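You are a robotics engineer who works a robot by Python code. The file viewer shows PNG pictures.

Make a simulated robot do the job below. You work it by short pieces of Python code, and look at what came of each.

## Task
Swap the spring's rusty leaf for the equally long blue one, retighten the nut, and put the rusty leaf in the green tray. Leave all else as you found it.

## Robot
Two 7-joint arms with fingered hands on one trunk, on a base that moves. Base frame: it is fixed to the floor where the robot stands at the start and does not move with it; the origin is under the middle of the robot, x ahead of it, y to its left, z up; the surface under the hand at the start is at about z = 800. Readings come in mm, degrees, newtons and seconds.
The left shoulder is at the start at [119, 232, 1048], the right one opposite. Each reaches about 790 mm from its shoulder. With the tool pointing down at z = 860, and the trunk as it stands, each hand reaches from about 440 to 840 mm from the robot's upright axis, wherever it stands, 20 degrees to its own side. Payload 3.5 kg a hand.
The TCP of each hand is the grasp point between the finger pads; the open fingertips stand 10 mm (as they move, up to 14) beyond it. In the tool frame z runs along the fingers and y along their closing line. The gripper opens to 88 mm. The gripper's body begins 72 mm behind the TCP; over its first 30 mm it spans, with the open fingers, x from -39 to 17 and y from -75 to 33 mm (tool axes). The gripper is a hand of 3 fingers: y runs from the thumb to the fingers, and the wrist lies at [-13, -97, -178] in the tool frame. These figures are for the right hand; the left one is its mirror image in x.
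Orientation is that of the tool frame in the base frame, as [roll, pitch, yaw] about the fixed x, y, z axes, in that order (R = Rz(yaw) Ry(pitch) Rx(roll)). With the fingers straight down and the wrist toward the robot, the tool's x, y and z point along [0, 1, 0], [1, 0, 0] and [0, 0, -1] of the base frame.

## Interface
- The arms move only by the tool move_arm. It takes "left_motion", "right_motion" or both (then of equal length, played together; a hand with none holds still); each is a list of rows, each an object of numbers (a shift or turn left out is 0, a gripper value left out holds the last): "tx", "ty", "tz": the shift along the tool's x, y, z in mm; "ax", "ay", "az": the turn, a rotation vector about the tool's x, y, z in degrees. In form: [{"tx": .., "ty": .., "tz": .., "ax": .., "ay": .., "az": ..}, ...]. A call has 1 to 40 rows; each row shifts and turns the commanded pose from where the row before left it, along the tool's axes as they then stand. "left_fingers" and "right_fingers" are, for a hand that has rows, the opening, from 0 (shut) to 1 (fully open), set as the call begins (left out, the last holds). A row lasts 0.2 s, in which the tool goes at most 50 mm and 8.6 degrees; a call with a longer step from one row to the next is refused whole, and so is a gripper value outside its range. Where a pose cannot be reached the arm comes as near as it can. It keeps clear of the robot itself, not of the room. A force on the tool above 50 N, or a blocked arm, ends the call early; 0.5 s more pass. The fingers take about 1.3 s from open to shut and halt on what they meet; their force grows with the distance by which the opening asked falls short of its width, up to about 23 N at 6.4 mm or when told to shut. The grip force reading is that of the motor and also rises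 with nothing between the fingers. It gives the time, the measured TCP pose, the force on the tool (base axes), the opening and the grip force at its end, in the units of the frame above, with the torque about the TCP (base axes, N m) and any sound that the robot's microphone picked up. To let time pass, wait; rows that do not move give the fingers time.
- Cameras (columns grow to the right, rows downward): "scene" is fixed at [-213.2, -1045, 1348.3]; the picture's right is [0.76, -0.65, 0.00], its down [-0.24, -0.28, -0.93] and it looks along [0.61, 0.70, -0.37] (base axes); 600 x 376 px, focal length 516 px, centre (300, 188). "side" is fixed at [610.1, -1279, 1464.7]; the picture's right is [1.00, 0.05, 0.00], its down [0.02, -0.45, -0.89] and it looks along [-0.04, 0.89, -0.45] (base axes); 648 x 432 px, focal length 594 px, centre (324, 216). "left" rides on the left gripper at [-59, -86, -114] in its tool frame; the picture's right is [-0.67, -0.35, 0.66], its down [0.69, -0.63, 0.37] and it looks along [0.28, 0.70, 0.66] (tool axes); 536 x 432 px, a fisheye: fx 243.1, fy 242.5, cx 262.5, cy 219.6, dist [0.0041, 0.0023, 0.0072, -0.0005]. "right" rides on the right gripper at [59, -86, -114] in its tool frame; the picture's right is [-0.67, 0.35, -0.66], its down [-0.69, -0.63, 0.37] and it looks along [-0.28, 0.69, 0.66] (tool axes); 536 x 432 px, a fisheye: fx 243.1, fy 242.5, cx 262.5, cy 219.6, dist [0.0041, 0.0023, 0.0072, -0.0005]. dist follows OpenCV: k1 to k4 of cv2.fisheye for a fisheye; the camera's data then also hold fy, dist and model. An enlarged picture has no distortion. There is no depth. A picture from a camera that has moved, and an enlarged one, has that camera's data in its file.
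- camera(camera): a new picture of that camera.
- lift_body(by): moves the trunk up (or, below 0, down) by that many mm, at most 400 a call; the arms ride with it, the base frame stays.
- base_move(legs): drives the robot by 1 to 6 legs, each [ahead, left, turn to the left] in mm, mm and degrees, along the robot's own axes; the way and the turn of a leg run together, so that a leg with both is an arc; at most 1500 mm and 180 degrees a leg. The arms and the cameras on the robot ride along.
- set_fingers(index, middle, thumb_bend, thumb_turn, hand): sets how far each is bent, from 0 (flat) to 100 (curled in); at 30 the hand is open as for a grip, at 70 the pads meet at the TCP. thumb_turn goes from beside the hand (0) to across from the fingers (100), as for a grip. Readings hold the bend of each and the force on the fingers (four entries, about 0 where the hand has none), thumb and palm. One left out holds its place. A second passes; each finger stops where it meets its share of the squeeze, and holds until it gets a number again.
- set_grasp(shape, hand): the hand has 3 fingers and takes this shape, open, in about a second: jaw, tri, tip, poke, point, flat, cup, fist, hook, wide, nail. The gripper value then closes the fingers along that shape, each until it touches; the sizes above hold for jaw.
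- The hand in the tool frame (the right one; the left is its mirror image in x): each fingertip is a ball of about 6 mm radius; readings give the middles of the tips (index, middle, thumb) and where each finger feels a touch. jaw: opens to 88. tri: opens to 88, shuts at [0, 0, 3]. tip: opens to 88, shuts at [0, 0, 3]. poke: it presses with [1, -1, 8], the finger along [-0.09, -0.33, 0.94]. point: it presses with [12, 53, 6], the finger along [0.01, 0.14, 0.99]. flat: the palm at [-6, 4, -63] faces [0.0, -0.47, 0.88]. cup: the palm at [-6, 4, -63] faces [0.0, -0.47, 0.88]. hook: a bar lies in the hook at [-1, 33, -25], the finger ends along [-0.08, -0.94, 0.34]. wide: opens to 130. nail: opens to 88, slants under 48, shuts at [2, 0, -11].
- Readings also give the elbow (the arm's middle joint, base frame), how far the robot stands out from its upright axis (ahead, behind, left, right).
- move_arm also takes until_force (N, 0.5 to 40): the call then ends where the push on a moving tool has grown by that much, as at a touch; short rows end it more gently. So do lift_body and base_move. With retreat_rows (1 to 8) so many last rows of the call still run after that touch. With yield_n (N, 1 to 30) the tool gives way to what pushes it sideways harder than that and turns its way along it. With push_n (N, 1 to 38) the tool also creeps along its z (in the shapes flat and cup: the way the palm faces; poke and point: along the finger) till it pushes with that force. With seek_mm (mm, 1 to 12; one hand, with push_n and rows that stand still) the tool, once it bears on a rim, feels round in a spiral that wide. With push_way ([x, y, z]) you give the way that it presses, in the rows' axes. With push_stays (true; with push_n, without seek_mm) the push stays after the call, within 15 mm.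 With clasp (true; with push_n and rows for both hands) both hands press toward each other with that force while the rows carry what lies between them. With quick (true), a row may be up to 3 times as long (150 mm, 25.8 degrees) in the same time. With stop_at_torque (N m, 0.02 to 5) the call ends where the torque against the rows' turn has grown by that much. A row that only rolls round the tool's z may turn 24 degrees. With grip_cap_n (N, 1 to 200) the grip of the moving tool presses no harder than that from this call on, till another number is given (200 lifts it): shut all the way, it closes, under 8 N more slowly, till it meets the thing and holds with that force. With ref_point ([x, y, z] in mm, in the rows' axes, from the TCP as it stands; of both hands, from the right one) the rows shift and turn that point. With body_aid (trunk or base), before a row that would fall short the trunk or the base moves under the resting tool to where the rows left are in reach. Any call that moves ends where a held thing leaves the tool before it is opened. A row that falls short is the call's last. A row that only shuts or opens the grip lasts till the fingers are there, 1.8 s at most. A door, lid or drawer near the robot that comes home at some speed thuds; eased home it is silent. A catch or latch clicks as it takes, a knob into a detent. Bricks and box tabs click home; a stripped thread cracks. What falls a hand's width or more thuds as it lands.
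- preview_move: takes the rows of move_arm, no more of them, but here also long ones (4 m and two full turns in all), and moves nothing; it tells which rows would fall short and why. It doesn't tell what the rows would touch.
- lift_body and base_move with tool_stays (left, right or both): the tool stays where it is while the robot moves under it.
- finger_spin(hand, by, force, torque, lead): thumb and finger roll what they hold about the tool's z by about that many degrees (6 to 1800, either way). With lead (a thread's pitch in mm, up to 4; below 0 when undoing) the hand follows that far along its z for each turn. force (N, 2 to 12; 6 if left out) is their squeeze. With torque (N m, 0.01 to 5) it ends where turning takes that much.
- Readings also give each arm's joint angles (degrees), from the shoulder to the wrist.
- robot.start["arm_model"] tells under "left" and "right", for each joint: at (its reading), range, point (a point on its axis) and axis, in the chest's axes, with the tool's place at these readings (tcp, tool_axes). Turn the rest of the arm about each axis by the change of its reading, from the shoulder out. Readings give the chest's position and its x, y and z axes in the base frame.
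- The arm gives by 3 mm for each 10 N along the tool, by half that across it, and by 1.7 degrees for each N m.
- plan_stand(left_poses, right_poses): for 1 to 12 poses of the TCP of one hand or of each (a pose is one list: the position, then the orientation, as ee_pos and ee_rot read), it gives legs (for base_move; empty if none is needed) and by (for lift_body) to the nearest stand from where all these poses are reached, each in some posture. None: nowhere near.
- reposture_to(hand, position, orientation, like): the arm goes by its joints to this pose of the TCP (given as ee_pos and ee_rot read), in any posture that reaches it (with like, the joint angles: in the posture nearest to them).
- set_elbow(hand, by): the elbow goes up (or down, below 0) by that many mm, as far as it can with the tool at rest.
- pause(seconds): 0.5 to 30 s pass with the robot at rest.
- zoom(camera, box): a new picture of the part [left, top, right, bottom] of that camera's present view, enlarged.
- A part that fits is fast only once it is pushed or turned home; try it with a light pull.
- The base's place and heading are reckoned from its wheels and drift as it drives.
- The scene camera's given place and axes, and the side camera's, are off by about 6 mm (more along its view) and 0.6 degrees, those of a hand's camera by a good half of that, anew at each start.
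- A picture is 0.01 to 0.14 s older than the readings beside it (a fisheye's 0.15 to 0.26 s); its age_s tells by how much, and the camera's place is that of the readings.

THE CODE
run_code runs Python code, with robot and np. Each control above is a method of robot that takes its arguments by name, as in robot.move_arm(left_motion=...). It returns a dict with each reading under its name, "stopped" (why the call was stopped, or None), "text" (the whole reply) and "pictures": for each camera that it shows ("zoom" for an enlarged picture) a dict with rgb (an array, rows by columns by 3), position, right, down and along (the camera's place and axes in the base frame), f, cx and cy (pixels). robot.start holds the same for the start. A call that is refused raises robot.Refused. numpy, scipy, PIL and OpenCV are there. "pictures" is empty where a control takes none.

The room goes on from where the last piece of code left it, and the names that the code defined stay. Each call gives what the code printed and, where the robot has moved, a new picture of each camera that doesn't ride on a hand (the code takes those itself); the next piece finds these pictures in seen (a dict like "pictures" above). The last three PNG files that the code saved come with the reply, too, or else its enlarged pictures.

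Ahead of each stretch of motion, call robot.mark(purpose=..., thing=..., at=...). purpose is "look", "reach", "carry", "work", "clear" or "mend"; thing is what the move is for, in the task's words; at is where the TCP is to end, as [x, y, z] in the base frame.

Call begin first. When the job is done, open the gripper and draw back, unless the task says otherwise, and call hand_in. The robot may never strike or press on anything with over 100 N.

Request:
begin()

```text
The code runs in /workdir/runs/start0.
time: 0.0
left_ee_pos: [501.5, 149.1, 1087.0]
left_ee_rot: [-179.9, -0.1, 90.1]
left_wrist_force: [-0.3, 0.4, 0.5]
left_torque: [0.03, 0.04, -0.01]
left_width: 88.0
left_gripper_force: 0.0
left_shape: jaw
left_bend: [30.0, 30.0, 30.0, 97.0]
left_finger forces: [0.1, 0.0, 0.1, 0.0, 0.0, 0.0]
left_fingertips: [[-4.0, 49.1, 1.6], [8.9, 49.6, 3.1], [0.7, -49.9, 0.8]]
left_joint angles: [120.9, 72.5, -60.1, 115.4, 127.4, -118.3, 110.5]
left_elbow: [321.4, 422.9, 1168.9]
right_ee_pos: [466.0, -273.0, 1163.8]
right_ee_rot: [-179.9, 0.0, 90.0]
right_wrist_force: [0.7, -0.2, 0.0]
right_torque: [-0.01, 0.01, 0.0]
right_width: 87.4
right_gripper_force: 0.1
right_shape: jaw
right_bend: [30.0, 30.0, 30.0, 97.0]
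right_finger forces: [0.0, 0.0, 0.0, 0.0, 0.0, 0.0]
right_fingertips: [[5.1, 49.2, 1.8], [-8.7, 50.2, 3.0], [0.0, -50.4, 1.3]]
right_joint angles: [132.0, 92.6, -64.1, 109.5, -121.7, 121.3, -172.5]
right_elbow: [224.0, -482.9, 1181.2]
trunk travel left (down, up): [-123.0, 332.0]
robot x, y, heading: [4.6, 2.4, -0.3]
stands out: [565.0, 238.0, 486.0, 546.0]
chest position: [59.5, -0.2, 1036.2]
chest axes: [[0.9574, 0.0001, -0.2889], [0.0, 1.0, 0.0004], [0.2889, -0.0004, 0.9574]]
at 0 s; pictures: scene, side
```

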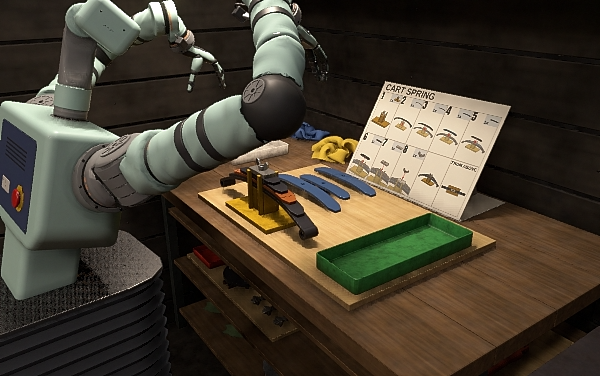

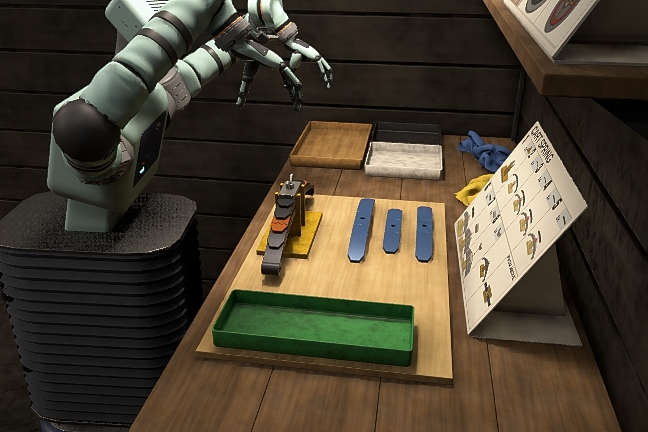

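```python
from PIL import Image
import cv2
def save(p,name):
    Image.fromarray(np.asarray(p['rgb']).astype(np.uint8)).save(name)
def zoom(cam,box,name):
    r=robot.zoom(camera=cam,box=box)
    p=r['pictures']['zoom']; save(p,name); return p
z1=zoom('scene',[205,140,335,250],'z1.png')
z2=zoom('side',[235,160,345,290],'z2.png')
z3=zoom('scene',[340,70,520,230],'z3.png')
print({k:v for k,v in z1.items() if k!='rgb'}, z1['rgb'].shape)
print(robot.start.keys())
print(robot.start['arm_model'])
```

```text
{'position': array([ -213.2, -1045. ,  1348.3]), 'right': array([ 0.7558, -0.6548,  0.    ]), 'down': array([-0.2421, -0.2794, -0.9292]), 'along': array([ 0.6084,  0.7023, -0.3697]), 'f': 1765.6, 'cx': 402.5, 'cy': 164.1, 'age_s': 0.037} (376, 600, 3)
dict_keys(['stopped', 'text', 'time', 'left_ee_pos', 'left_ee_rot', 'left_wrist_force', 'left_torque', 'left_width', 'left_gripper_force', 'left_shape', 'left_bend', 'left_finger forces', 'left_fingertips', 'left_joint angles', 'left_elbow', 'right_ee_pos', 'right_ee_rot', 'right_wrist_force', 'right_torque', 'right_width', 'right_gripper_force', 'right_shape', 'right_bend', 'right_finger forces', 'right_fingertips', 'right_joint angles', 'right_elbow', 'trunk travel left (down, up)', 'robot x, y, heading', 'stands out', 'chest position', 'chest axes', 'pictures', 'arm_model'])
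{'left': {'at': [120.91, 72.5, -60.1, 115.44, 127.4, -118.28, 110.55], 'range': [[-66.0, 170.0], [-23.0, 147.0], [-147.0, 147.0], [2.0, 144.0], [-164.0, 164.0], [-164.0, 164.0], [-172.0, 172.0]], 'point': [[35.7, 173.4, 0.3], [52.7, 231.9, 29.1], [96.7, 295.1, 76.4], [209.4, 422.1, 204.6], [236.5, 345.8, 256.0], [257.9, 163.5, 320.1], [302.3, 163.5, 287.7]], 'axis': [[0.001, -0.9555, -0.2951], [-0.5169, -0.2532, 0.8178], [-0.4864, -0.6992, -0.5239], [0.7992, -0.1138, -0.5902], [-0.1099, 0.9377, -0.3296], [-0.8818, 0.303, -0.3614], [-0.8084, 0.0001, 0.5886]], 'slides': [False, False, False, False, False, False, False], 'tcp': [402.4, 150.8, 178.2], 'tool_axes': [[-0.0007, 1.0, -0.001], [0.9566, 0.0009, 0.2914], [0.2914, -0.0008, -0.9566]]}, 'right': {'at': [132.05, 92.6, -64.07, 109.54, -121.72, 121.3, -172.46], 'range': [[-66.0, 170.0], [-23.0, 147.0], [-147.0, 147.0], [2.0, 144.0], [-164.0, 164.0], [-164.0, 164.0], [-172.0, 172.0]], 'point': [[35.7, -172.6, 0.4], [50.3, -230.1, 32.3], [67.1, -309.1, 72.7], [116.2, -479.5, 190.4], [149.2, -430.0, 265.7], [201.4, -284.3, 383.3], [245.8, -284.3, 350.9]], 'axis': [[-0.0013, -0.9552, 0.2959], [0.6725, -0.2198, -0.7067], [0.1852, -0.8745, 0.4483], [-0.9181, 0.0086, 0.3963], [0.2683, 0.7495, 0.6052], [0.3373, 0.8585, -0.3863], [0.8083, 0.0001, -0.5888]], 'slides': [False, False, False, False, False, False, False], 'tcp': [345.8, -271.6, 241.4], 'tool_axes': [[-0.0001, 1.0, 0.0], [0.9567, 0.0001, 0.2912], [0.2912, 0.0, -0.9567]]}}
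at 0 s; pictures: z1.png, z2.png, z3.png
```

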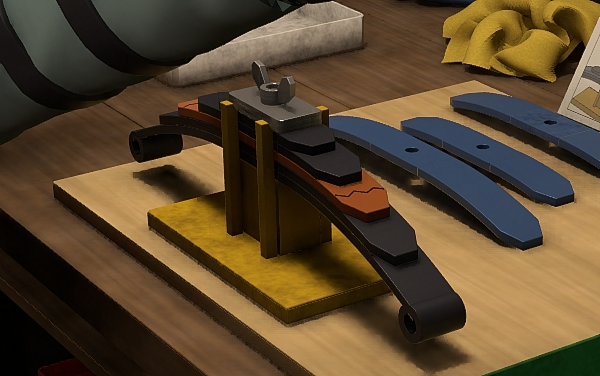

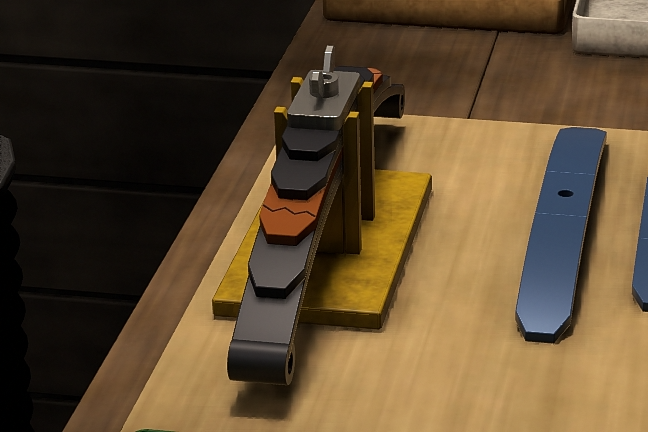

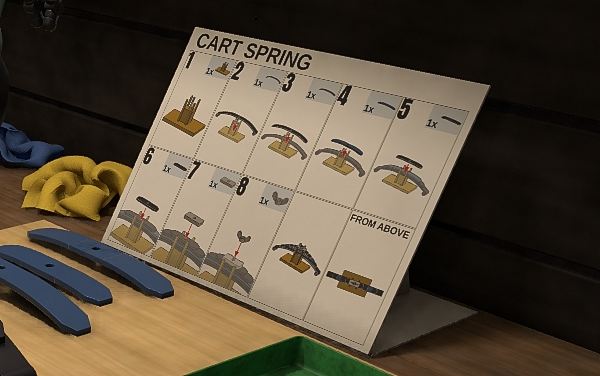

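```python
z4=zoom('scene',[372,88,452,148],'z4.png')
z5=zoom('scene',[345,130,435,195],'z5.png')
z6=zoom('scene',[430,100,505,160],'z6.png')
```

```text
at 0 s; pictures: z4.png, z5.png, z6.png
```

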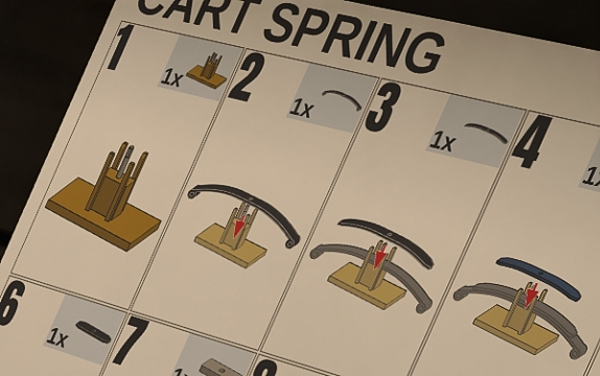

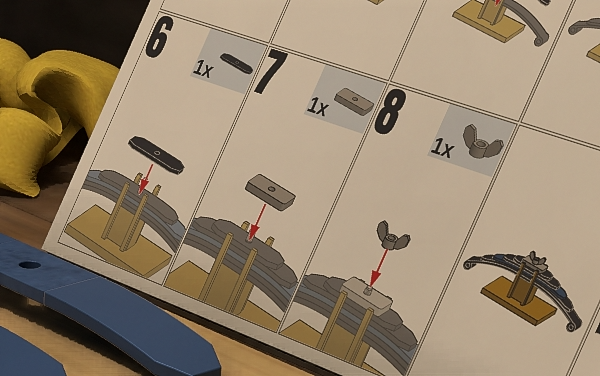

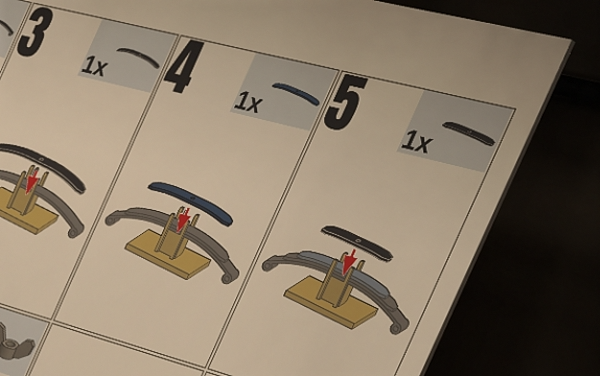

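```python
z7=zoom('scene',[228,148,298,198],'z7.png')
z8=zoom('side',[262,168,334,222],'z8.png')
z9=zoom('side',[335,185,455,275],'z9.png')
```

```text
at 0 s; pictures: z7.png, z8.png, z9.png
```

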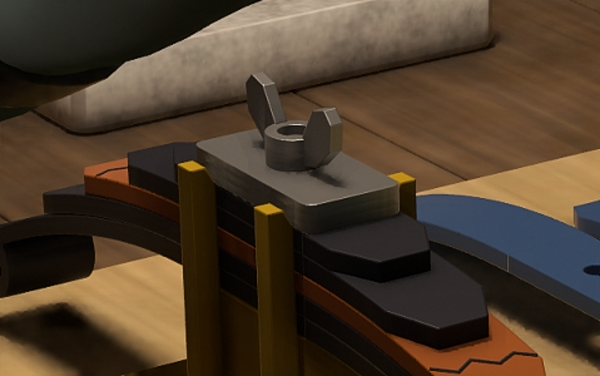

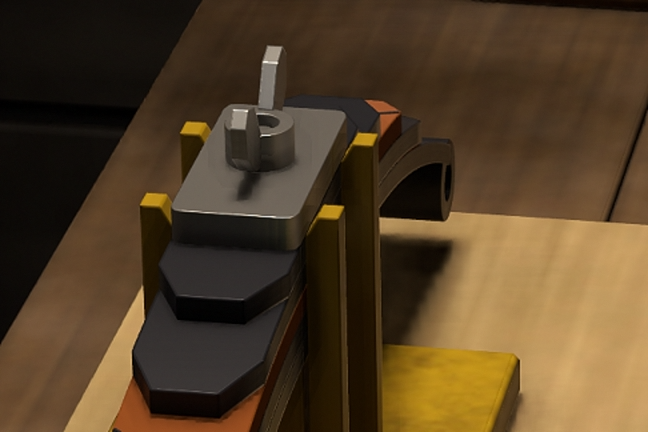

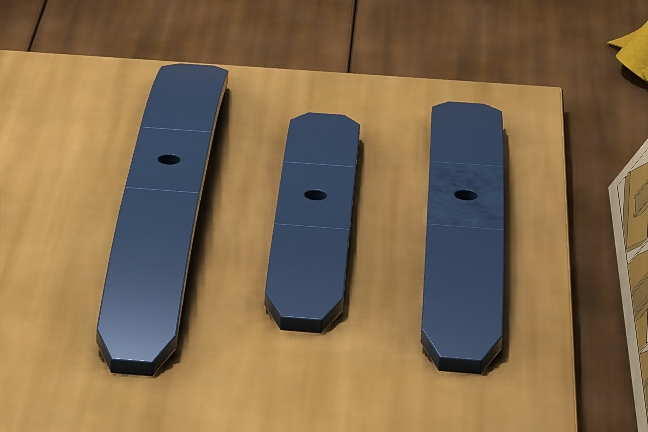

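```python
cl=robot.camera(camera='left')['pictures']['left']; save(cl,'cl.png')
cr=robot.camera(camera='right')['pictures']['right']; save(cr,'cr.png')
for c in (cl,cr): print({k:v for k,v in c.items() if k!='rgb'})
```

```text
{'position': array([ 415.1,   90.6, 1200.9]), 'right': array([-0.35  , -0.6699, -0.6549]), 'down': array([-0.6308,  0.6854, -0.364 ]), 'along': array([ 0.6926,  0.2857, -0.6624]), 'f': 243.1, 'cx': 262.5, 'cy': 219.6, 'fy': 242.5, 'dist': array([ 0.0041,  0.0023,  0.0072, -0.0005]), 'model': 'fisheye', 'age_s': 0.193}
{'position': array([ 379.4, -214.5, 1276.7]), 'right': array([ 0.348 , -0.6715,  0.6543]), 'down': array([-0.6305, -0.6841, -0.3668]), 'along': array([ 0.6938, -0.2849, -0.6614]), 'f': 243.1, 'cx': 262.5, 'cy': 219.6, 'fy': 242.5, 'dist': array([ 0.0041,  0.0023,  0.0072, -0.0005]), 'model': 'fisheye', 'age_s': 0.184}
at 0 s; pictures: cl.png, cr.png
```

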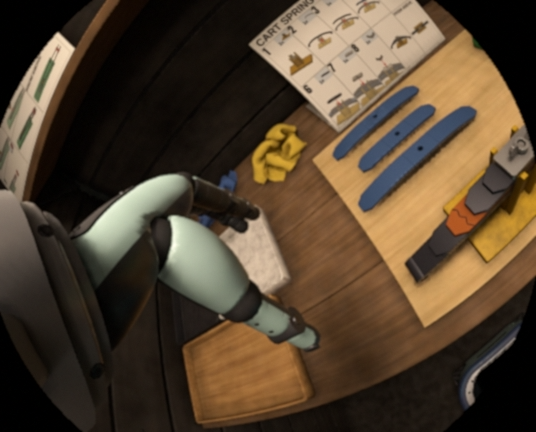

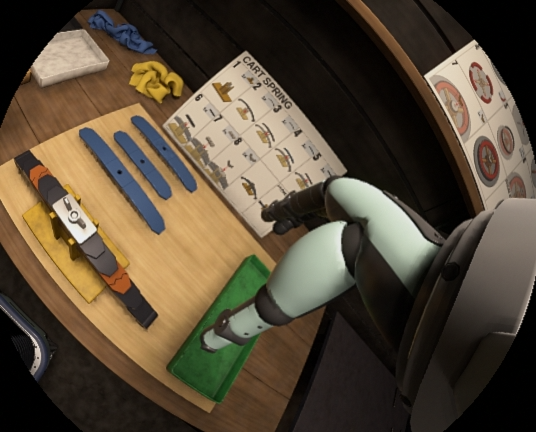

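```python
r1=zoom('right',[0,140,190,335],'r1.png')
r2=zoom('right',[65,100,215,245],'r2.png')
l1=zoom('left',[320,70,536,290],'l1.png')
for c in (r1,r2,l1): print({k:v for k,v in c.items() if k!='rgb'}, c['rgb'].shape)
```

```text
{'position': array([ 379.4, -214.5, 1276.7]), 'right': array([ 0.348 , -0.6715,  0.6543]), 'down': array([-0.6305, -0.6841, -0.3668]), 'along': array([ 0.6938, -0.2849, -0.6614]), 'f': 196.7, 'cx': 421.7, 'cy': 114.0, 'age_s': 0.184} (536, 536, 3)
{'position': array([ 379.4, -214.5, 1276.7]), 'right': array([ 0.348 , -0.6715,  0.6543]), 'down': array([-0.6305, -0.6841, -0.3668]), 'along': array([ 0.6938, -0.2849, -0.6614]), 'f': 550.3, 'cx': 645.2, 'cy': 426.5, 'age_s': 0.184} (536, 536, 3)
{'position': array([ 415.1,   90.6, 1200.9]), 'right': array([-0.35  , -0.6699, -0.6549]), 'down': array([-0.6308,  0.6854, -0.364 ]), 'along': array([ 0.6926,  0.2857, -0.6624]), 'f': 125.0, 'cx': 267.8, 'cy': 267.8, 'age_s': 0.193} (536, 536, 3)
at 0 s; pictures: r1.png, r2.png, l1.png
```

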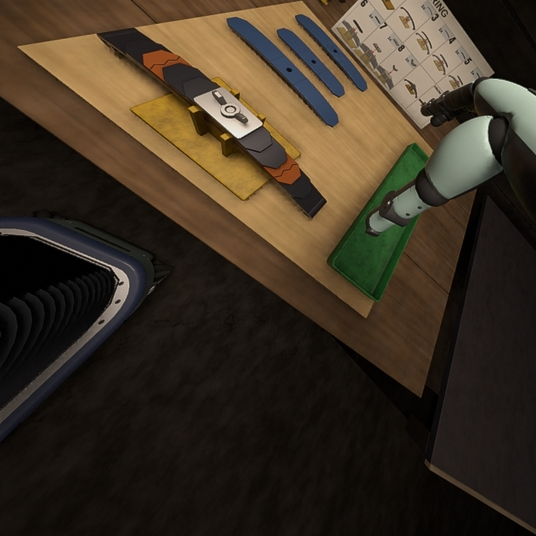

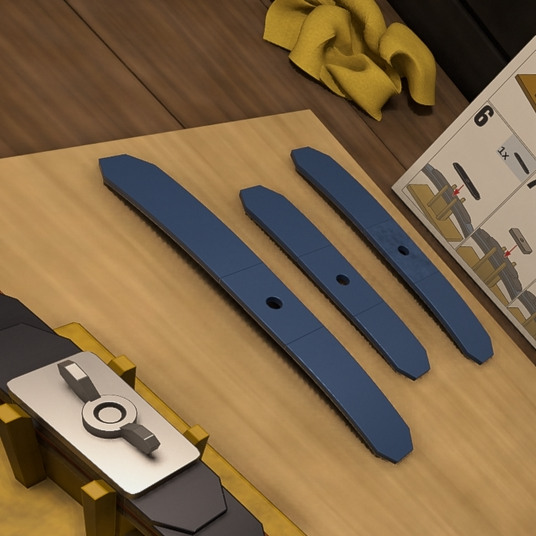

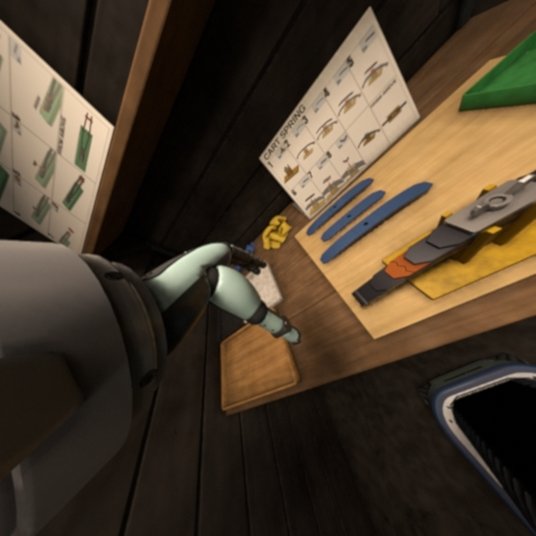

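```python
r3=zoom('right',[45,185,105,245],'r3.png')
r4=zoom('right',[15,148,75,208],'r4.png')
r5=zoom('right',[70,230,170,330],'r5.png')
for c in (r3,r4,r5): print({k:v for k,v in c.items() if k in('f','cx','cy')}, c['rgb'].shape)
```

```text
{'f': 1101.2, 'cx': 1366.4, 'cy': 297.1} (536, 536, 3)
{'f': 784.4, 'cx': 1294.0, 'cy': 478.9} (536, 536, 3)
{'f': 759.9, 'cx': 839.8, 'cy': 9.2} (536, 536, 3)
at 0 s; pictures: r3.png, r4.png, r5.png
```

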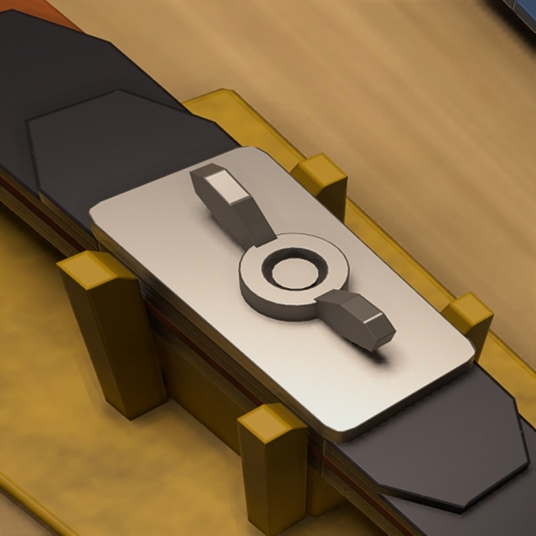

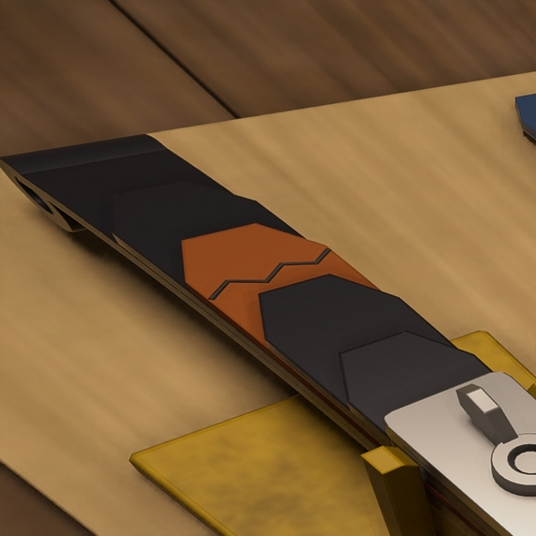

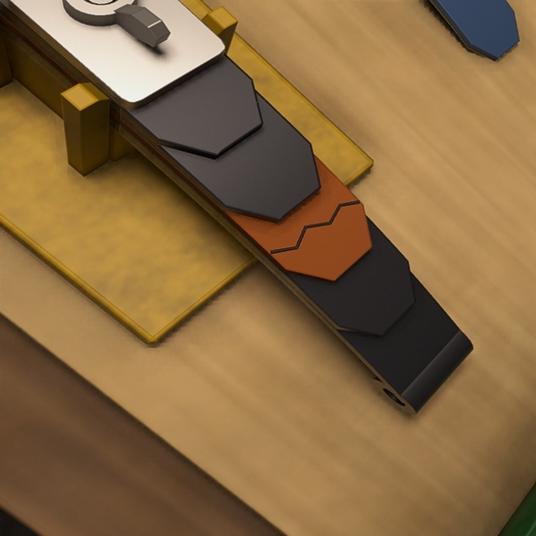

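```python
from scipy.spatial.transform import Rotation as Rot
from scipy.optimize import least_squares
np.set_printoptions(precision=1,suppress=True,linewidth=160)
def ray(p,u,v):
    x=(u-p['cx'])/p['f']; y=(v-p['cy'])/p.get('fy',p['f'])
    if p.get('model')=='fisheye':
        td=np.hypot(x,y); k=p['dist']; t=td
        for _ in range(20):
            t=td/(1+k[0]*t**2+k[1]*t**4+k[2]*t**6+k[3]*t**8)
        d=np.array([np.sin(t)*x/td,np.sin(t)*y/td,np.cos(t)])
    else: d=np.array([x,y,1.])
    d=d[0]*np.array(p['right'])+d[1]*np.array(p['down'])+d[2]*np.array(p['along'])
    return np.array(p['position'],float),d/np.linalg.norm(d)
def proj(p,X):
    d=np.array(X,float)-p['position']
    c=np.array([d@p['right'],d@p['down'],d@p['along']])
    if p.get('model')=='fisheye':
        r=np.hypot(c[0],c[1]); t=np.arctan2(r,c[2]); k=p['dist']
        td=t*(1+k[0]*t**2+k[1]*t**4+k[2]*t**6+k[3]*t**8)
        return np.array([p['cx']+p['f']*td*c[0]/r,p['cy']+p['fy']*td*c[1]/r])
    return np.array([p['cx']+p['f']*c[0]/c[2],p['cy']+p['f']*c[1]/c[2]])
def tri(obs):
    A=np.zeros((3,3));b=np.zeros(3);R=[]
    for p,u,v in obs:
        o,d=ray(p,u,v);M=np.eye(3)-np.outer(d,d);A+=M;b+=M@o;R.append((o,M))
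    X=np.linalg.solve(A,b)
    return X,np.array([np.linalg.norm(M@(X-o)) for o,M in R])
def onz(p,u,v,z):
    o,d=ray(p,u,v);return o+d*(z-o[2])/d[2]
P={
'nut':[(r3,294,268),(z7,293,131),(z8,262,122)],
'postNL':[(r3,86,269),(z7,191,166),(z8,194,128)],
'postNR':[(r3,265,423),(z7,267,209),(z8,154,200)],
'postFL':[(r3,318,170),(z8,364,139)],
'postFR':[(r3,467,309),(z7,402,177),(z8,330,212)],
'hole1':[(r2,274,302),(z9,169,159),(z1,412,149)],
'hole2':[(r2,343,280),(z9,315,195),(z1,484,146)],
'hole3':[(r2,404,250),(z9,465,195),(z1,550,122)],
'baseNR':[(r5,152,341),(z2,214,301),(z1,285,309)],
'baseFR':[(r5,373,161),(z2,380,313)],
'baseNL':[(r4,131,458),(z1,148,212)],
'baseFL':[(r4,486,331),(z2,431,175)],
'rustR_n':[(r5,286,270),(z2,268,236),(z1,366,214)],
'rustR_f':[(r5,335,280),(z2,296,237),(z1,388,207)],
'wingL':[(r3,225,183),(z7,259,76),(z8,273,50)],
'wingR':[(r3,375,330),(z7,327,113),(z8,240,113)],
}
for k,o in P.items(): print(k,*tri(o))
l2=zoom('left',[480,120,536,176],'l2.png')
l3=zoom('left',[325,75,485,235],'l3.png')
r6=zoom('right',[150,245,290,415],'r6.png')
```

```text
nut [ 475.7 -114.2  949.2] [2.5 2.8 4.8]
postNL [454.3 -88.6 935.8] [2.2 3.  4.6]
postNR [ 449.2 -135.4  935.6] [1.8 2.9 4.2]
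postFL [501.3 -95.3 938.9] [3.5 3.5]
postFR [ 496.5 -140.7  935.7] [2.6 2.3 4.2]
hole1 [634.4 -77.9 850.9] [3.5 4.7 1.5]
hole2 [703.2 -86.4 837.9] [4.2 4.8 1. ]
hole3 [772.4 -93.1 843.3] [4.  4.7 0.7]
baseNR [ 412.4 -205.7  833.7] [1.4 3.9 3.1]
baseFR [ 518.6 -217.4  837.8] [2.4 2.4]
baseNL [432.  -13.9 831.8] [1. 1.]
baseFL [539.6 -28.1 839.8] [3.5 3.5]
rustR_n [ 453.4 -227.7  894.7] [7.4 2.2 7.6]
rustR_f [ 464.6 -240.8  900.2] [12.   8.8  4.9]
wingL [477.2 -95.8 962.4] [2.5 2.9 4.9]
wingR [ 472.  -137.6  961.9] [3.  2.8 5.2]
at 0 s; pictures: l2.png, l3.png, r6.png
```

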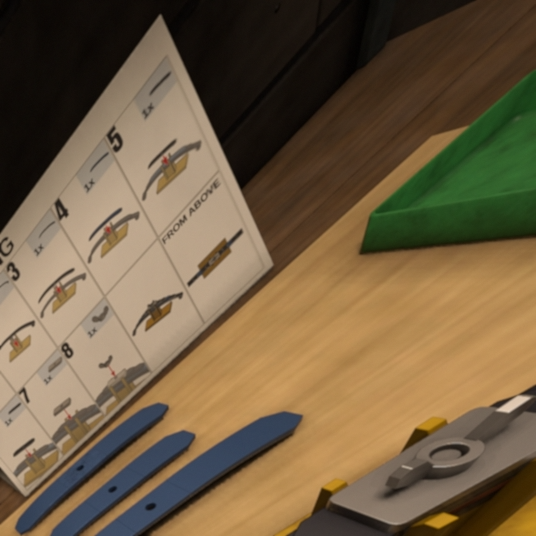

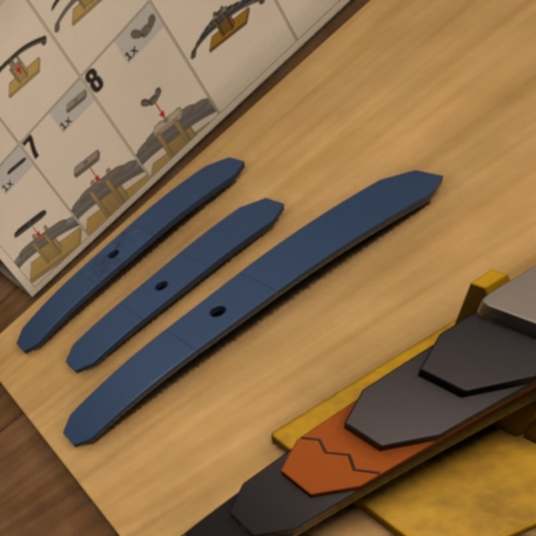

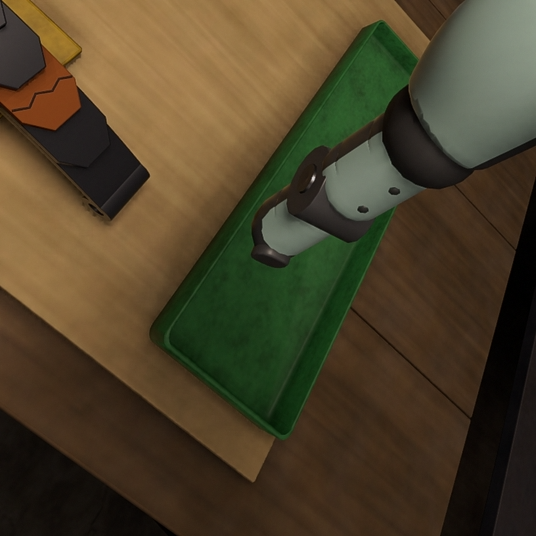

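```python
z10=zoom('side',[250,200,330,285],'z10.png')
z11=zoom('scene',[265,180,335,245],'z11.png')
l4=zoom('left',[420,160,520,260],'l4.png')
```

```text
at 0 s; pictures: z10.png, z11.png, l4.png
```

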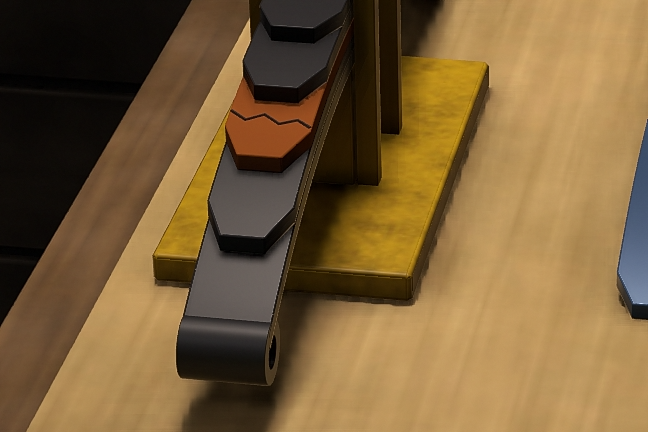

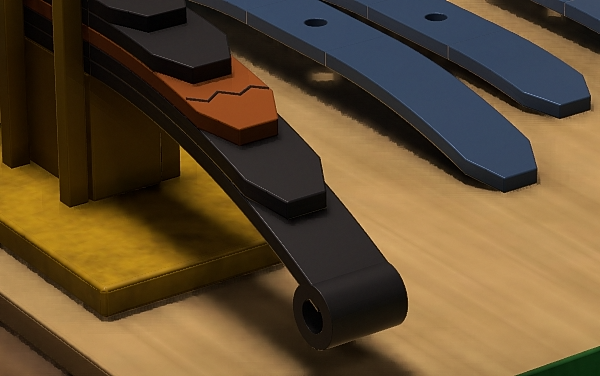

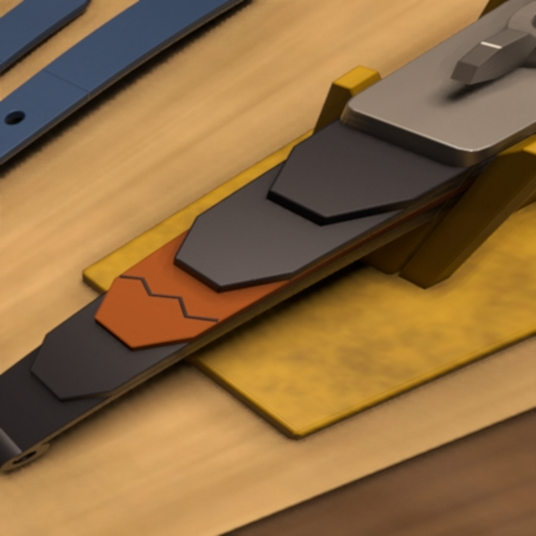

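```python
z12=zoom('side',[185,270,465,400],'z12.png')
z13=zoom('scene',[300,195,510,320],'z13.png')
z14=zoom('scene',[270,155,385,220],'z14.png')
```

```text
at 0 s; pictures: z12.png, z13.png, z14.png
```

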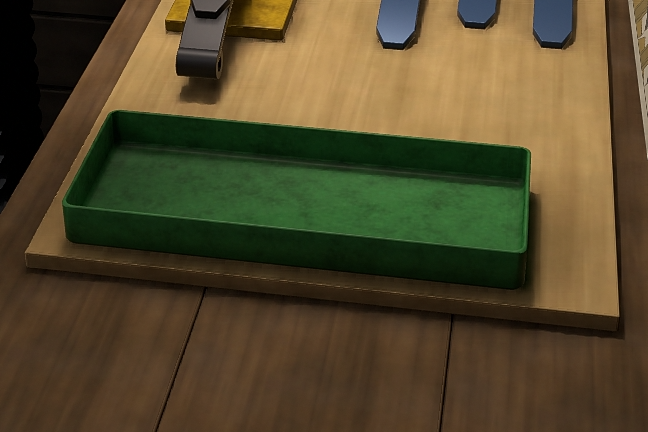

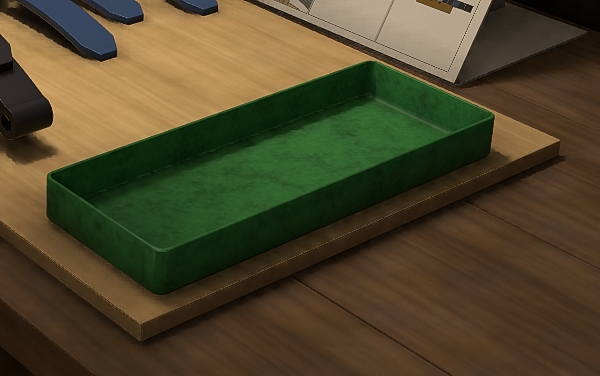

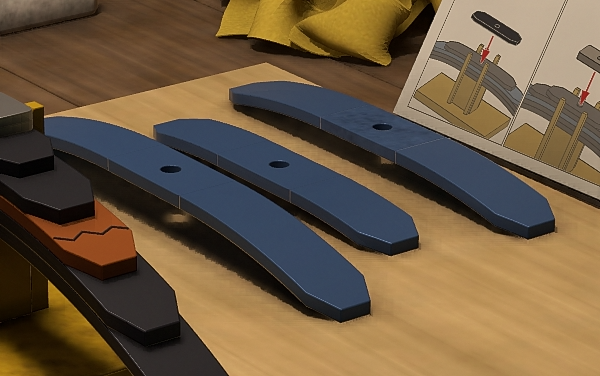

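```python
CAM={}
for n in 'z1 z3 z7 z11 z13 z14'.split(): globals()[n]['cam']='scene'
for n in 'z2 z8 z9 z10 z12'.split(): globals()[n]['cam']='side'
for n in 'r1 r2 r3 r4 r5 r6 cr'.split(): globals()[n]['cam']='right'
for n in 'l1 l2 l3 l4 cl'.split(): globals()[n]['cam']='left'
P={
'nut':[(r3,294,268),(z7,293,131),(z8,262,122),(l2,449,455)],
'postNL':[(r3,86,269),(z7,191,166),(z8,194,128),(l2,441,520)],
'postNR':[(r3,265,423),(z7,267,209),(z8,154,200)],
'postFL':[(r3,318,170),(z8,364,139),(l4,357,78),(l3,490,279)],
'postFR':[(r3,467,309),(z7,402,177),(z8,330,212),(l2,431,424)],
'hole1':[(r2,274,302),(z9,169,159),(z14,170,169),(l3,217,311)],
'hole2':[(r2,343,280),(z9,315,195),(z14,279,164),(l3,161,286)],
'hole3':[(r2,404,250),(z9,465,195),(z14,382,127),(l3,113,254)],
'baseNR':[(r5,152,342),(z10,154,256),(z11,104,292)],
'baseFR':[(r5,373,162),(z10,411,276)],
'baseNL':[(r4,131,458),(z1,148,212),(l4,297,435)],
'baseFL':[(r4,486,331),(z10,488,63),(l4,83,272)],
'rustR_n':[(r5,335,280),(z10,236,155),(z11,241,129)],
'rustR_f':[(r5,372,246),(z10,281,158),(z11,277,120)],
'rustL_n':[(r4,182,241),(l4,133,347),(z7,84,167)],
'rustL_f':[(r4,253,223),(l4,96,318)],
'l4R_n':[(r5,279,219),(z10,254,85),(z7,440,329),(z8,148,389)],
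'l4R_f':[(r5,319,186),(z10,298,87),(z7,488,316),(z8,220,393)],
'l4L_n':[(r4,259,294),(l4,220,287),(z7,128,152)],
'l4L_f':[(r4,330,274),(l4,176,259)],
'l5R_n':[(r3,462,508),(z7,380,262),(z8,175,296)],
'l5R_f':[(r3,529,459),(z7,430,251),(z8,245,299)],
'l5L_n':[(r3,27,122),(l4,323,217)],
'l5L_f':[(r3,119,89),(l4,271,191)],
'l2R_n':[(r5,380,336),(z10,217,236),(z11,288,202)],
'l2R_f':[(r5,415,302),(z10,266,238),(z11,325,191)],
'b1R_n':[(r2,397,461),(z9,112,359),(z14,340,309),(l3,443,176)],
'b1R_f':[(r2,413,448),(z9,153,361),(z14,370,301),(l3,417,170)],
'b2R_n':[(r2,416,378),(z9,280,317),(z14,391,243),(l3,284,203)],
'b2R_f':[(r2,430,367),(z9,322,319),(z14,418,236),(l3,266,198)],
'b3R_n':[(r2,481,363),(z9,439,357),(z14,528,227),(l3,244,161)],
'b3R_f':[(r2,493,354),(z9,482,359),(z14,554,220),(l3,229,157)],
'b1L_n':[(r2,99,159),(l3,75,445)],
'b1L_f':[(r2,127,154),(l3,64,432)],
'b2L_n':[(r2,240,191),(l3,76,371),(z14,153,126)],
'b2L_f':[(r2,261,185),(l3,67,360)],
'b3L_n':[(r2,291,151),(l3,25,351),(z14,229,89)],
'b3L_f':[(r2,309,147),(l3,18,342)],
'boardNR':[(z12,25,252),(z13,141,325),(r6,254,481)],
'boardFR':[(z12,619,317),(z13,560,140)],
'boardFL':[(z9,562,87),(z14,267,63),(r2,309,110)],
'boardNL':[(z1,53,182),(r1,19,46),(cl,424,326)],
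'trayNL':[(z12,111,112),(z13,48,174),(r6,166,336)],
'trayNR':[(z12,64,204),(z13,160,251),(r6,286,438)],
'trayFL':[(z12,529,149),(z13,372,61),(r6,383,21)],
'trayFR':[(z12,525,251),(z13,494,115)],
}
def corr(p,c):
    q=dict(p); R=Rot.from_rotvec(np.radians(c[3:])).as_matrix()
    q['position']=np.array(p['position'])+c[:3]
    for k in('right','down','along'): q[k]=R@np.array(p[k])
    return q
def BA(P,cams,sig):
    keys=list(P); X0=np.array([tri(P[k])[0] for k in keys])
    def res(x):
        C={c:x[6*i:6*i+6] for i,c in enumerate(cams)}; X=x[6*len(cams):].reshape(-1,3); r=[]
        for k,Xk in zip(keys,X):
            for p,u,v in P[k]:
                r+=list((proj(corr(p,C[p['cam']]),Xk)-[u,v])/1.2)
        for c in cams: r+=list(C[c][:3]/sig[c][0])+list(C[c][3:]/sig[c][1])
        return np.array(r)
    s=least_squares(res,np.r_[np.zeros(6*len(cams)),X0.ravel()],loss='soft_l1')
    C={c:s.x[6*i:6*i+6] for i,c in enumerate(cams)}; X=dict(zip(keys,s.x[6*len(cams):].reshape(-1,3)))
    return C,X
sig={'scene':(5,.4),'side':(5,.4),'right':(2.5,.25),'left':(2.5,.25)}
C,X=BA(P,list(sig),sig)
for c in C: print(c,np.round(C[c],2).tolist())
for k in P: print(k,X[k],[round(float(np.linalg.norm(proj(corr(p,C[p['cam']]),X[k])-[u,v])),1) for p,u,v in P[k]])
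for a in('rust','l4','l5','b1','b2','b3'):
    L=(X[a+'L_n']+X[a+'L_f'])/2;R=(X[a+'R_n']+X[a+'R_f'])/2
    print(a,np.linalg.norm(L-R),(L+R)/2,np.degrees(np.arctan2((L-R)[1],(L-R)[0])))
```

```text
scene [1.48, 3.15, 0.06, -0.06, 0.29, -0.1]
side [-0.02, -1.49, -1.46, -0.34, -0.03, 0.05]
right [0.57, -1.78, 2.81, 0.4, 0.11, 0.09]
left [-0.97, 1.28, -1.94, -0.09, -0.47, -0.1]
nut [ 476.7 -112.1  941.8] [0.5, 1.3, 1.9, 1.9]
postNL [455.2 -85.8 928.1] [0.4, 0.4, 0.5, 1.2]
postNR [ 450.  -133.7  928.2] [0.6, 1.9, 0.2]
postFL [502.7 -90.9 928.2] [1.2, 0.7, 0.6, 1.2]
postFR [ 497.7 -138.7  928.2] [1.9, 2.2, 0.5, 0.4]
hole1 [636.9 -74.2 842. ] [0.6, 0.5, 0.4, 0.8]
hole2 [706.4 -82.2 828.8] [0.7, 0.6, 0.4, 0.8]
hole3 [775.9 -89.7 834.7] [1.2, 0.7, 0.0, 0.8]
baseNR [ 412.2 -205.6  826.8] [0.4, 0.3, 0.5]
baseFR [ 520.  -216.6  827. ] [0.8, 0.7]
baseNL [433.9  -7.8 825. ] [1.2, 1.1, 0.5]
baseFL [541.6 -20.5 826.7] [0.9, 0.7, 1.3]
rustR_n [ 453.9 -239.6  894.6] [0.6, 1.0, 0.9]
rustR_f [ 471.6 -240.9  894.1] [0.9, 0.2, 0.9]
rustL_n [481.6  15.9 893.7] [0.2, 0.3, 0.4]
rustL_f [499.   14.2 894.1] [0.1, 0.2]
l4R_n [ 457.2 -207.4  909.1] [1.2, 0.4, 0.9, 1.4]
l4R_f [ 475.3 -208.4  908.9] [0.8, 0.4, 0.7, 0.8]
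l4L_n [478.3 -16.  908.4] [0.4, 0.2, 0.3]
l4L_f [495.9 -18.  908.1] [0.8, 1.1]
l5R_n [ 460.5 -175.3  920.2] [0.6, 0.1, 0.7]
l5R_f [ 478.9 -176.5  920. ] [0.6, 1.9, 1.0]
l5L_n [475.1 -47.8 918.8] [0.9, 1.9]
l5L_f [492.3 -49.9 919.7] [0.5, 0.8]
l2R_n [ 449.8 -271.1  876. ] [1.3, 1.3, 1.9]
l2R_f [ 468.1 -272.6  875.9] [1.2, 1.8, 0.7]
b1R_n [ 611.7 -224.3  821.5] [0.2, 0.5, 0.7, 0.3]
b1R_f [ 629.2 -226.5  821.8] [0.9, 0.8, 0.7, 1.5]
b2R_n [ 686.1 -184.7  821.6] [0.2, 1.0, 0.9, 0.6]
b2R_f [ 704.2 -186.   821.5] [1.2, 0.3, 0.5, 0.5]
b3R_n [ 753.1 -215.7  821.6] [1.4, 0.2, 0.7, 0.3]
b3R_f [ 771.1 -217.4  821.7] [0.2, 0.9, 0.8, 0.4]
b1L_n [643.7  76.7 822. ] [0.5, 0.7]
b1L_f [662.5  74.7 822. ] [0.3, 0.4]
b2L_n [708.6  22.  820.6] [0.3, 0.3, 0.2]
b2L_f [726.4  19.  822.5] [0.4, 0.5]
b3L_n [780.1  37.6 821.3] [0.3, 0.2, 0.2]
b3L_f [797.3  34.6 823.3] [0.2, 0.3]
boardNR [ 358.1 -516.9  814.4] [1.0, 0.7, 0.4]
boardFR [ 774.2 -561.9  815.3] [0.5, 0.5]
boardFL [843.6  73.2 813.4] [0.6, 0.4, 0.8]
boardNL [428.4 119.7 811.7] [0.6, 0.2, 0.8]
trayNL [ 400.2 -386.5  849.7] [3.2, 0.7, 0.9]
trayNR [ 386.2 -505.1  850. ] [0.4, 0.3, 0.3]
trayFL [ 722.2 -422.5  850.6] [0.9, 0.8, 1.0]
trayFR [ 710.6 -539.4  849.9] [0.0, 0.0]
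rust 256.7523707526216 [ 476.5 -112.6  894.1] 83.8369498871644
l4 192.00488859946842 [ 476.7 -112.5  908.6] 83.7536374049511
l5 127.8168873988518 [ 476.7 -112.4  919.7] 83.71250074315331
b1 302.85049848922034 [636.8 -74.9 821.8] 83.80336306523219
b2 207.02652413908962 [706.3 -82.4 821.6] 83.7961362192688
b3 254.0355064237237 [775.4 -90.2 822. ] 83.99439750546813
at 0 s; pictures: none, as the robot has not moved
```

```python
def cc(p): return corr(p,C[p['cam']])
ang=83.78; U=np.array([np.cos(np.radians(ang)),np.sin(np.radians(ang)),0]); V=np.array([U[1],-U[0],0]); Z=np.array([0,0,1.])
B=np.array([476.6,-112.3,0])
def loc(X): d=np.array(X)-B; return np.array([d@U,d@V,d[2]])
def T(*o): 
    X,e=tri([(cc(p),u,v) for p,u,v in o]); return loc(X),e
print('wingL top',T((r3,225,183),(z7,259,76),(z8,273,50)))
print('wingR top',T((r3,372,323),(z7,327,112),(z8,240,112)))
print('plate NR',T((r3,335,432),(z7,304,206),(z8,174,207)))
print('plate FR',T((r3,473,352),(z7,399,184),(z8,297,216)))
print('plate NL',T((r3,91,208),(z7,197,144),(z8,224,106)))
for nm,pts,z in [('hub',[(239,270),(350,268),(294,233),(294,305)],941.8),('hole',[(262,268),(327,268)],941.8),('bolt',[(272,272),(318,272)],939),
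   ('plate edges',[(200,313),(365,250),(165,171),(405,395)],932),('postNL',[(57,263),(91,250),(115,277),(82,289)],928.2),('postNR',[(238,415),(268,403),(293,430),(263,444)],928.2)]:
    print(nm,[loc(onz(cc(r3),u,v,z)).round(1).tolist() for u,v in pts])
print('b3 width',[loc(onz(cc(z9),u,v,834.7)).round(1).tolist() for u,v in [(430,162),(503,165),(428,225),(504,229),(453,195),(477,195)]])
h1=zoom('side',[205,0,345,125],'h1.png')
n1=zoom('scene',[250,153,276,173],'n1.png')
n2=zoom('right',[58,198,90,230],'n2.png')
```

```text
wingL top (array([ 19.5,  -0.3, 954.7]), array([0.5, 0.6, 0.2]))
wingR top (array([-22.5,  -0.7, 954.6]), array([0.5, 0.6, 0.5]))
plate NR (array([-34.1, -16.8, 930.8]), array([0.5, 0.6, 0.6]))
plate FR (array([-34.5,  16.6, 930.9]), array([0.6, 0.1, 0.6]))
plate NL (array([ 34.2, -16.5, 931. ]), array([1.2, 0.3, 1.3]))
hub [[5.1, -7.7, 941.8], [-5.5, 8.1, 941.8], [7.5, 5.5, 941.8], [-7.5, -5.6, 941.8]]
hole [[3.3, -4.3, 941.8], [-3.1, 4.7, 941.8]]
bolt [[2.4, -2.9, 939.0], [-2.2, 3.5, 939.0]]
plate edges [[3.4, -17.0, 932.0], [-0.0, 16.1, 932.0], [36.2, -0.5, 932.0], [-35.7, -1.7, 932.0]]
postNL [[27.7, -26.8, 928.2], [27.5, -20.9, 928.2], [19.9, -21.8, 928.2], [20.4, -27.4, 928.2]]
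postNR [[-19.7, -26.2, 928.2], [-20.6, -20.7, 928.2], [-28.7, -21.5, 928.2], [-28.1, -27.3, 928.2]]
b3 width [[85.8, 277.9, 834.7], [88.2, 312.4, 834.7], [22.0, 278.3, 834.7], [23.7, 312.8, 834.7], [53.5, 289.2, 834.7], [55.3, 300.4, 834.7]]
at 0 s; pictures: h1.png, n1.png, n2.png
```

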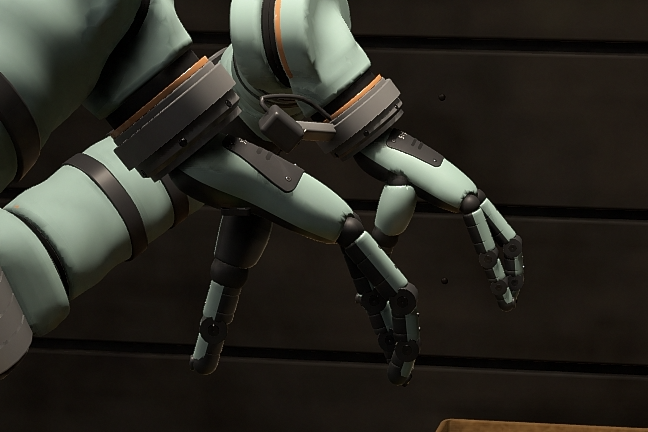

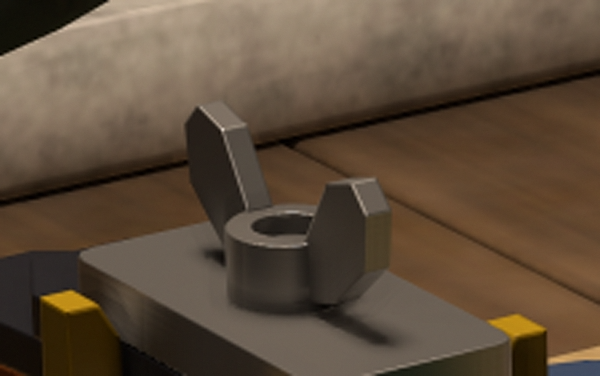

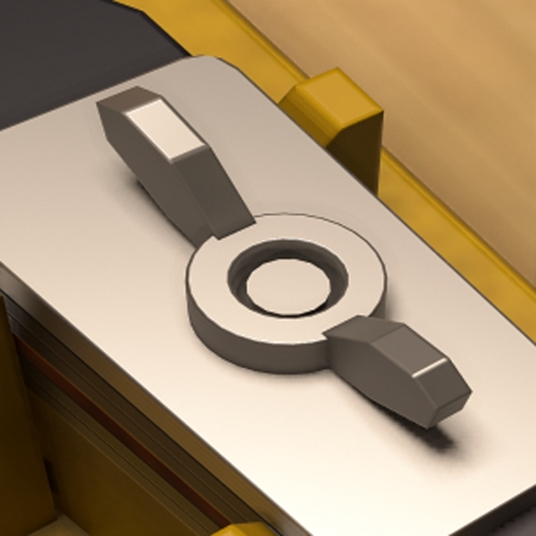

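```python
S=dict(robot.start)
def Rm(rpy): return Rot.from_euler('xyz',rpy,degrees=True).as_matrix()
def Rdown(yaw): return Rm([180,0,yaw])
def pose(h): return np.array(S[h+'_ee_pos'],float),Rm(S[h+'_ee_rot'])
def row(p0,R0,p1,R1):
    t=R0.T@(np.array(p1)-p0); a=np.degrees(Rot.from_matrix(R0.T@R1).as_rotvec())
    return dict(tx=float(t[0]),ty=float(t[1]),tz=float(t[2]),ax=float(a[0]),ay=float(a[1]),az=float(a[2]))
def rows(seq): return [row(*a,*b) for a,b in zip(seq[:-1],seq[1:])]
def prev(h,seq):
    r=robot.preview_move(**{h+'_motion':rows([pose(h)]+seq)}); return r
N=np.array([476.6,-112.3,942])
for h in('left','right'):
  for sgn in(1,-1):
    seq=[(N+[0,0,60],Rdown(84)),(N,Rdown(84))]+[(N,Rdown(84+sgn*15*i)) for i in range(1,14)]
    r=prev(h,seq); print(h,sgn,r['text'],'\n')
print(r.keys())
```

```text
left 1 left hand would fall short: row 6, 7, 8, 9, 10, 11, 12, 13, 14, 15 (row 6: the arm would meet the robot's body; short by 0.0 mm and 13.0 degrees; another posture of the arm reaches the last pose; with body_aid the robot looks for a place from which the rows are in reach)
left fingertips at the last pose, as now bent (base frame): [[426.0, -114.0, 942.0], [427.0, -128.0, 941.0], [524.0, -104.0, 943.0]] 

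left -1 left hand would fall short: row 13, 14, 15 (row 13: joint 5 at its end (1 is at the shoulder); short by 1.0 mm and 12.0 degrees; no clear posture reaches the last pose from here; it does with the base 100.0 mm ahead and 0.0 to the left; it does with the tool turned by [-11.0, -28.0, 0.0] degrees about the base axes; with body_aid the robot looks for a place from which the rows are in reach)
left fingertips at the last pose, as now bent (base frame): [[431.0, -89.0, 942.0], [425.0, -102.0, 941.0], [522.0, -129.0, 943.0]] 

right 1 right hand would fall short: row 7, 8, 9, 10, 11, 12, 13, 14, 15 (row 7: joint 7 at its end (1 is at the shoulder); short by 0.0 mm and 17.0 degrees; another posture of the arm reaches the last pose; with body_aid the robot looks for a place from which the rows are in reach)
right fingertips at the last pose, as now bent (base frame): [[428.0, -124.0, 942.0], [424.0, -110.0, 941.0], [525.0, -103.0, 943.0]] 

right -1 every row is in reach
right fingertips at the last pose, as now bent (base frame): [[428.0, -98.0, 942.0], [432.0, -85.0, 941.0], [522.0, -129.0, 943.0]] 

dict_keys(['stopped', 'text', 'every row is in reach', 'right fingertips at the last pose, as now bent (base frame)', 'pictures'])
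at 0 s; pictures: scene, side
```

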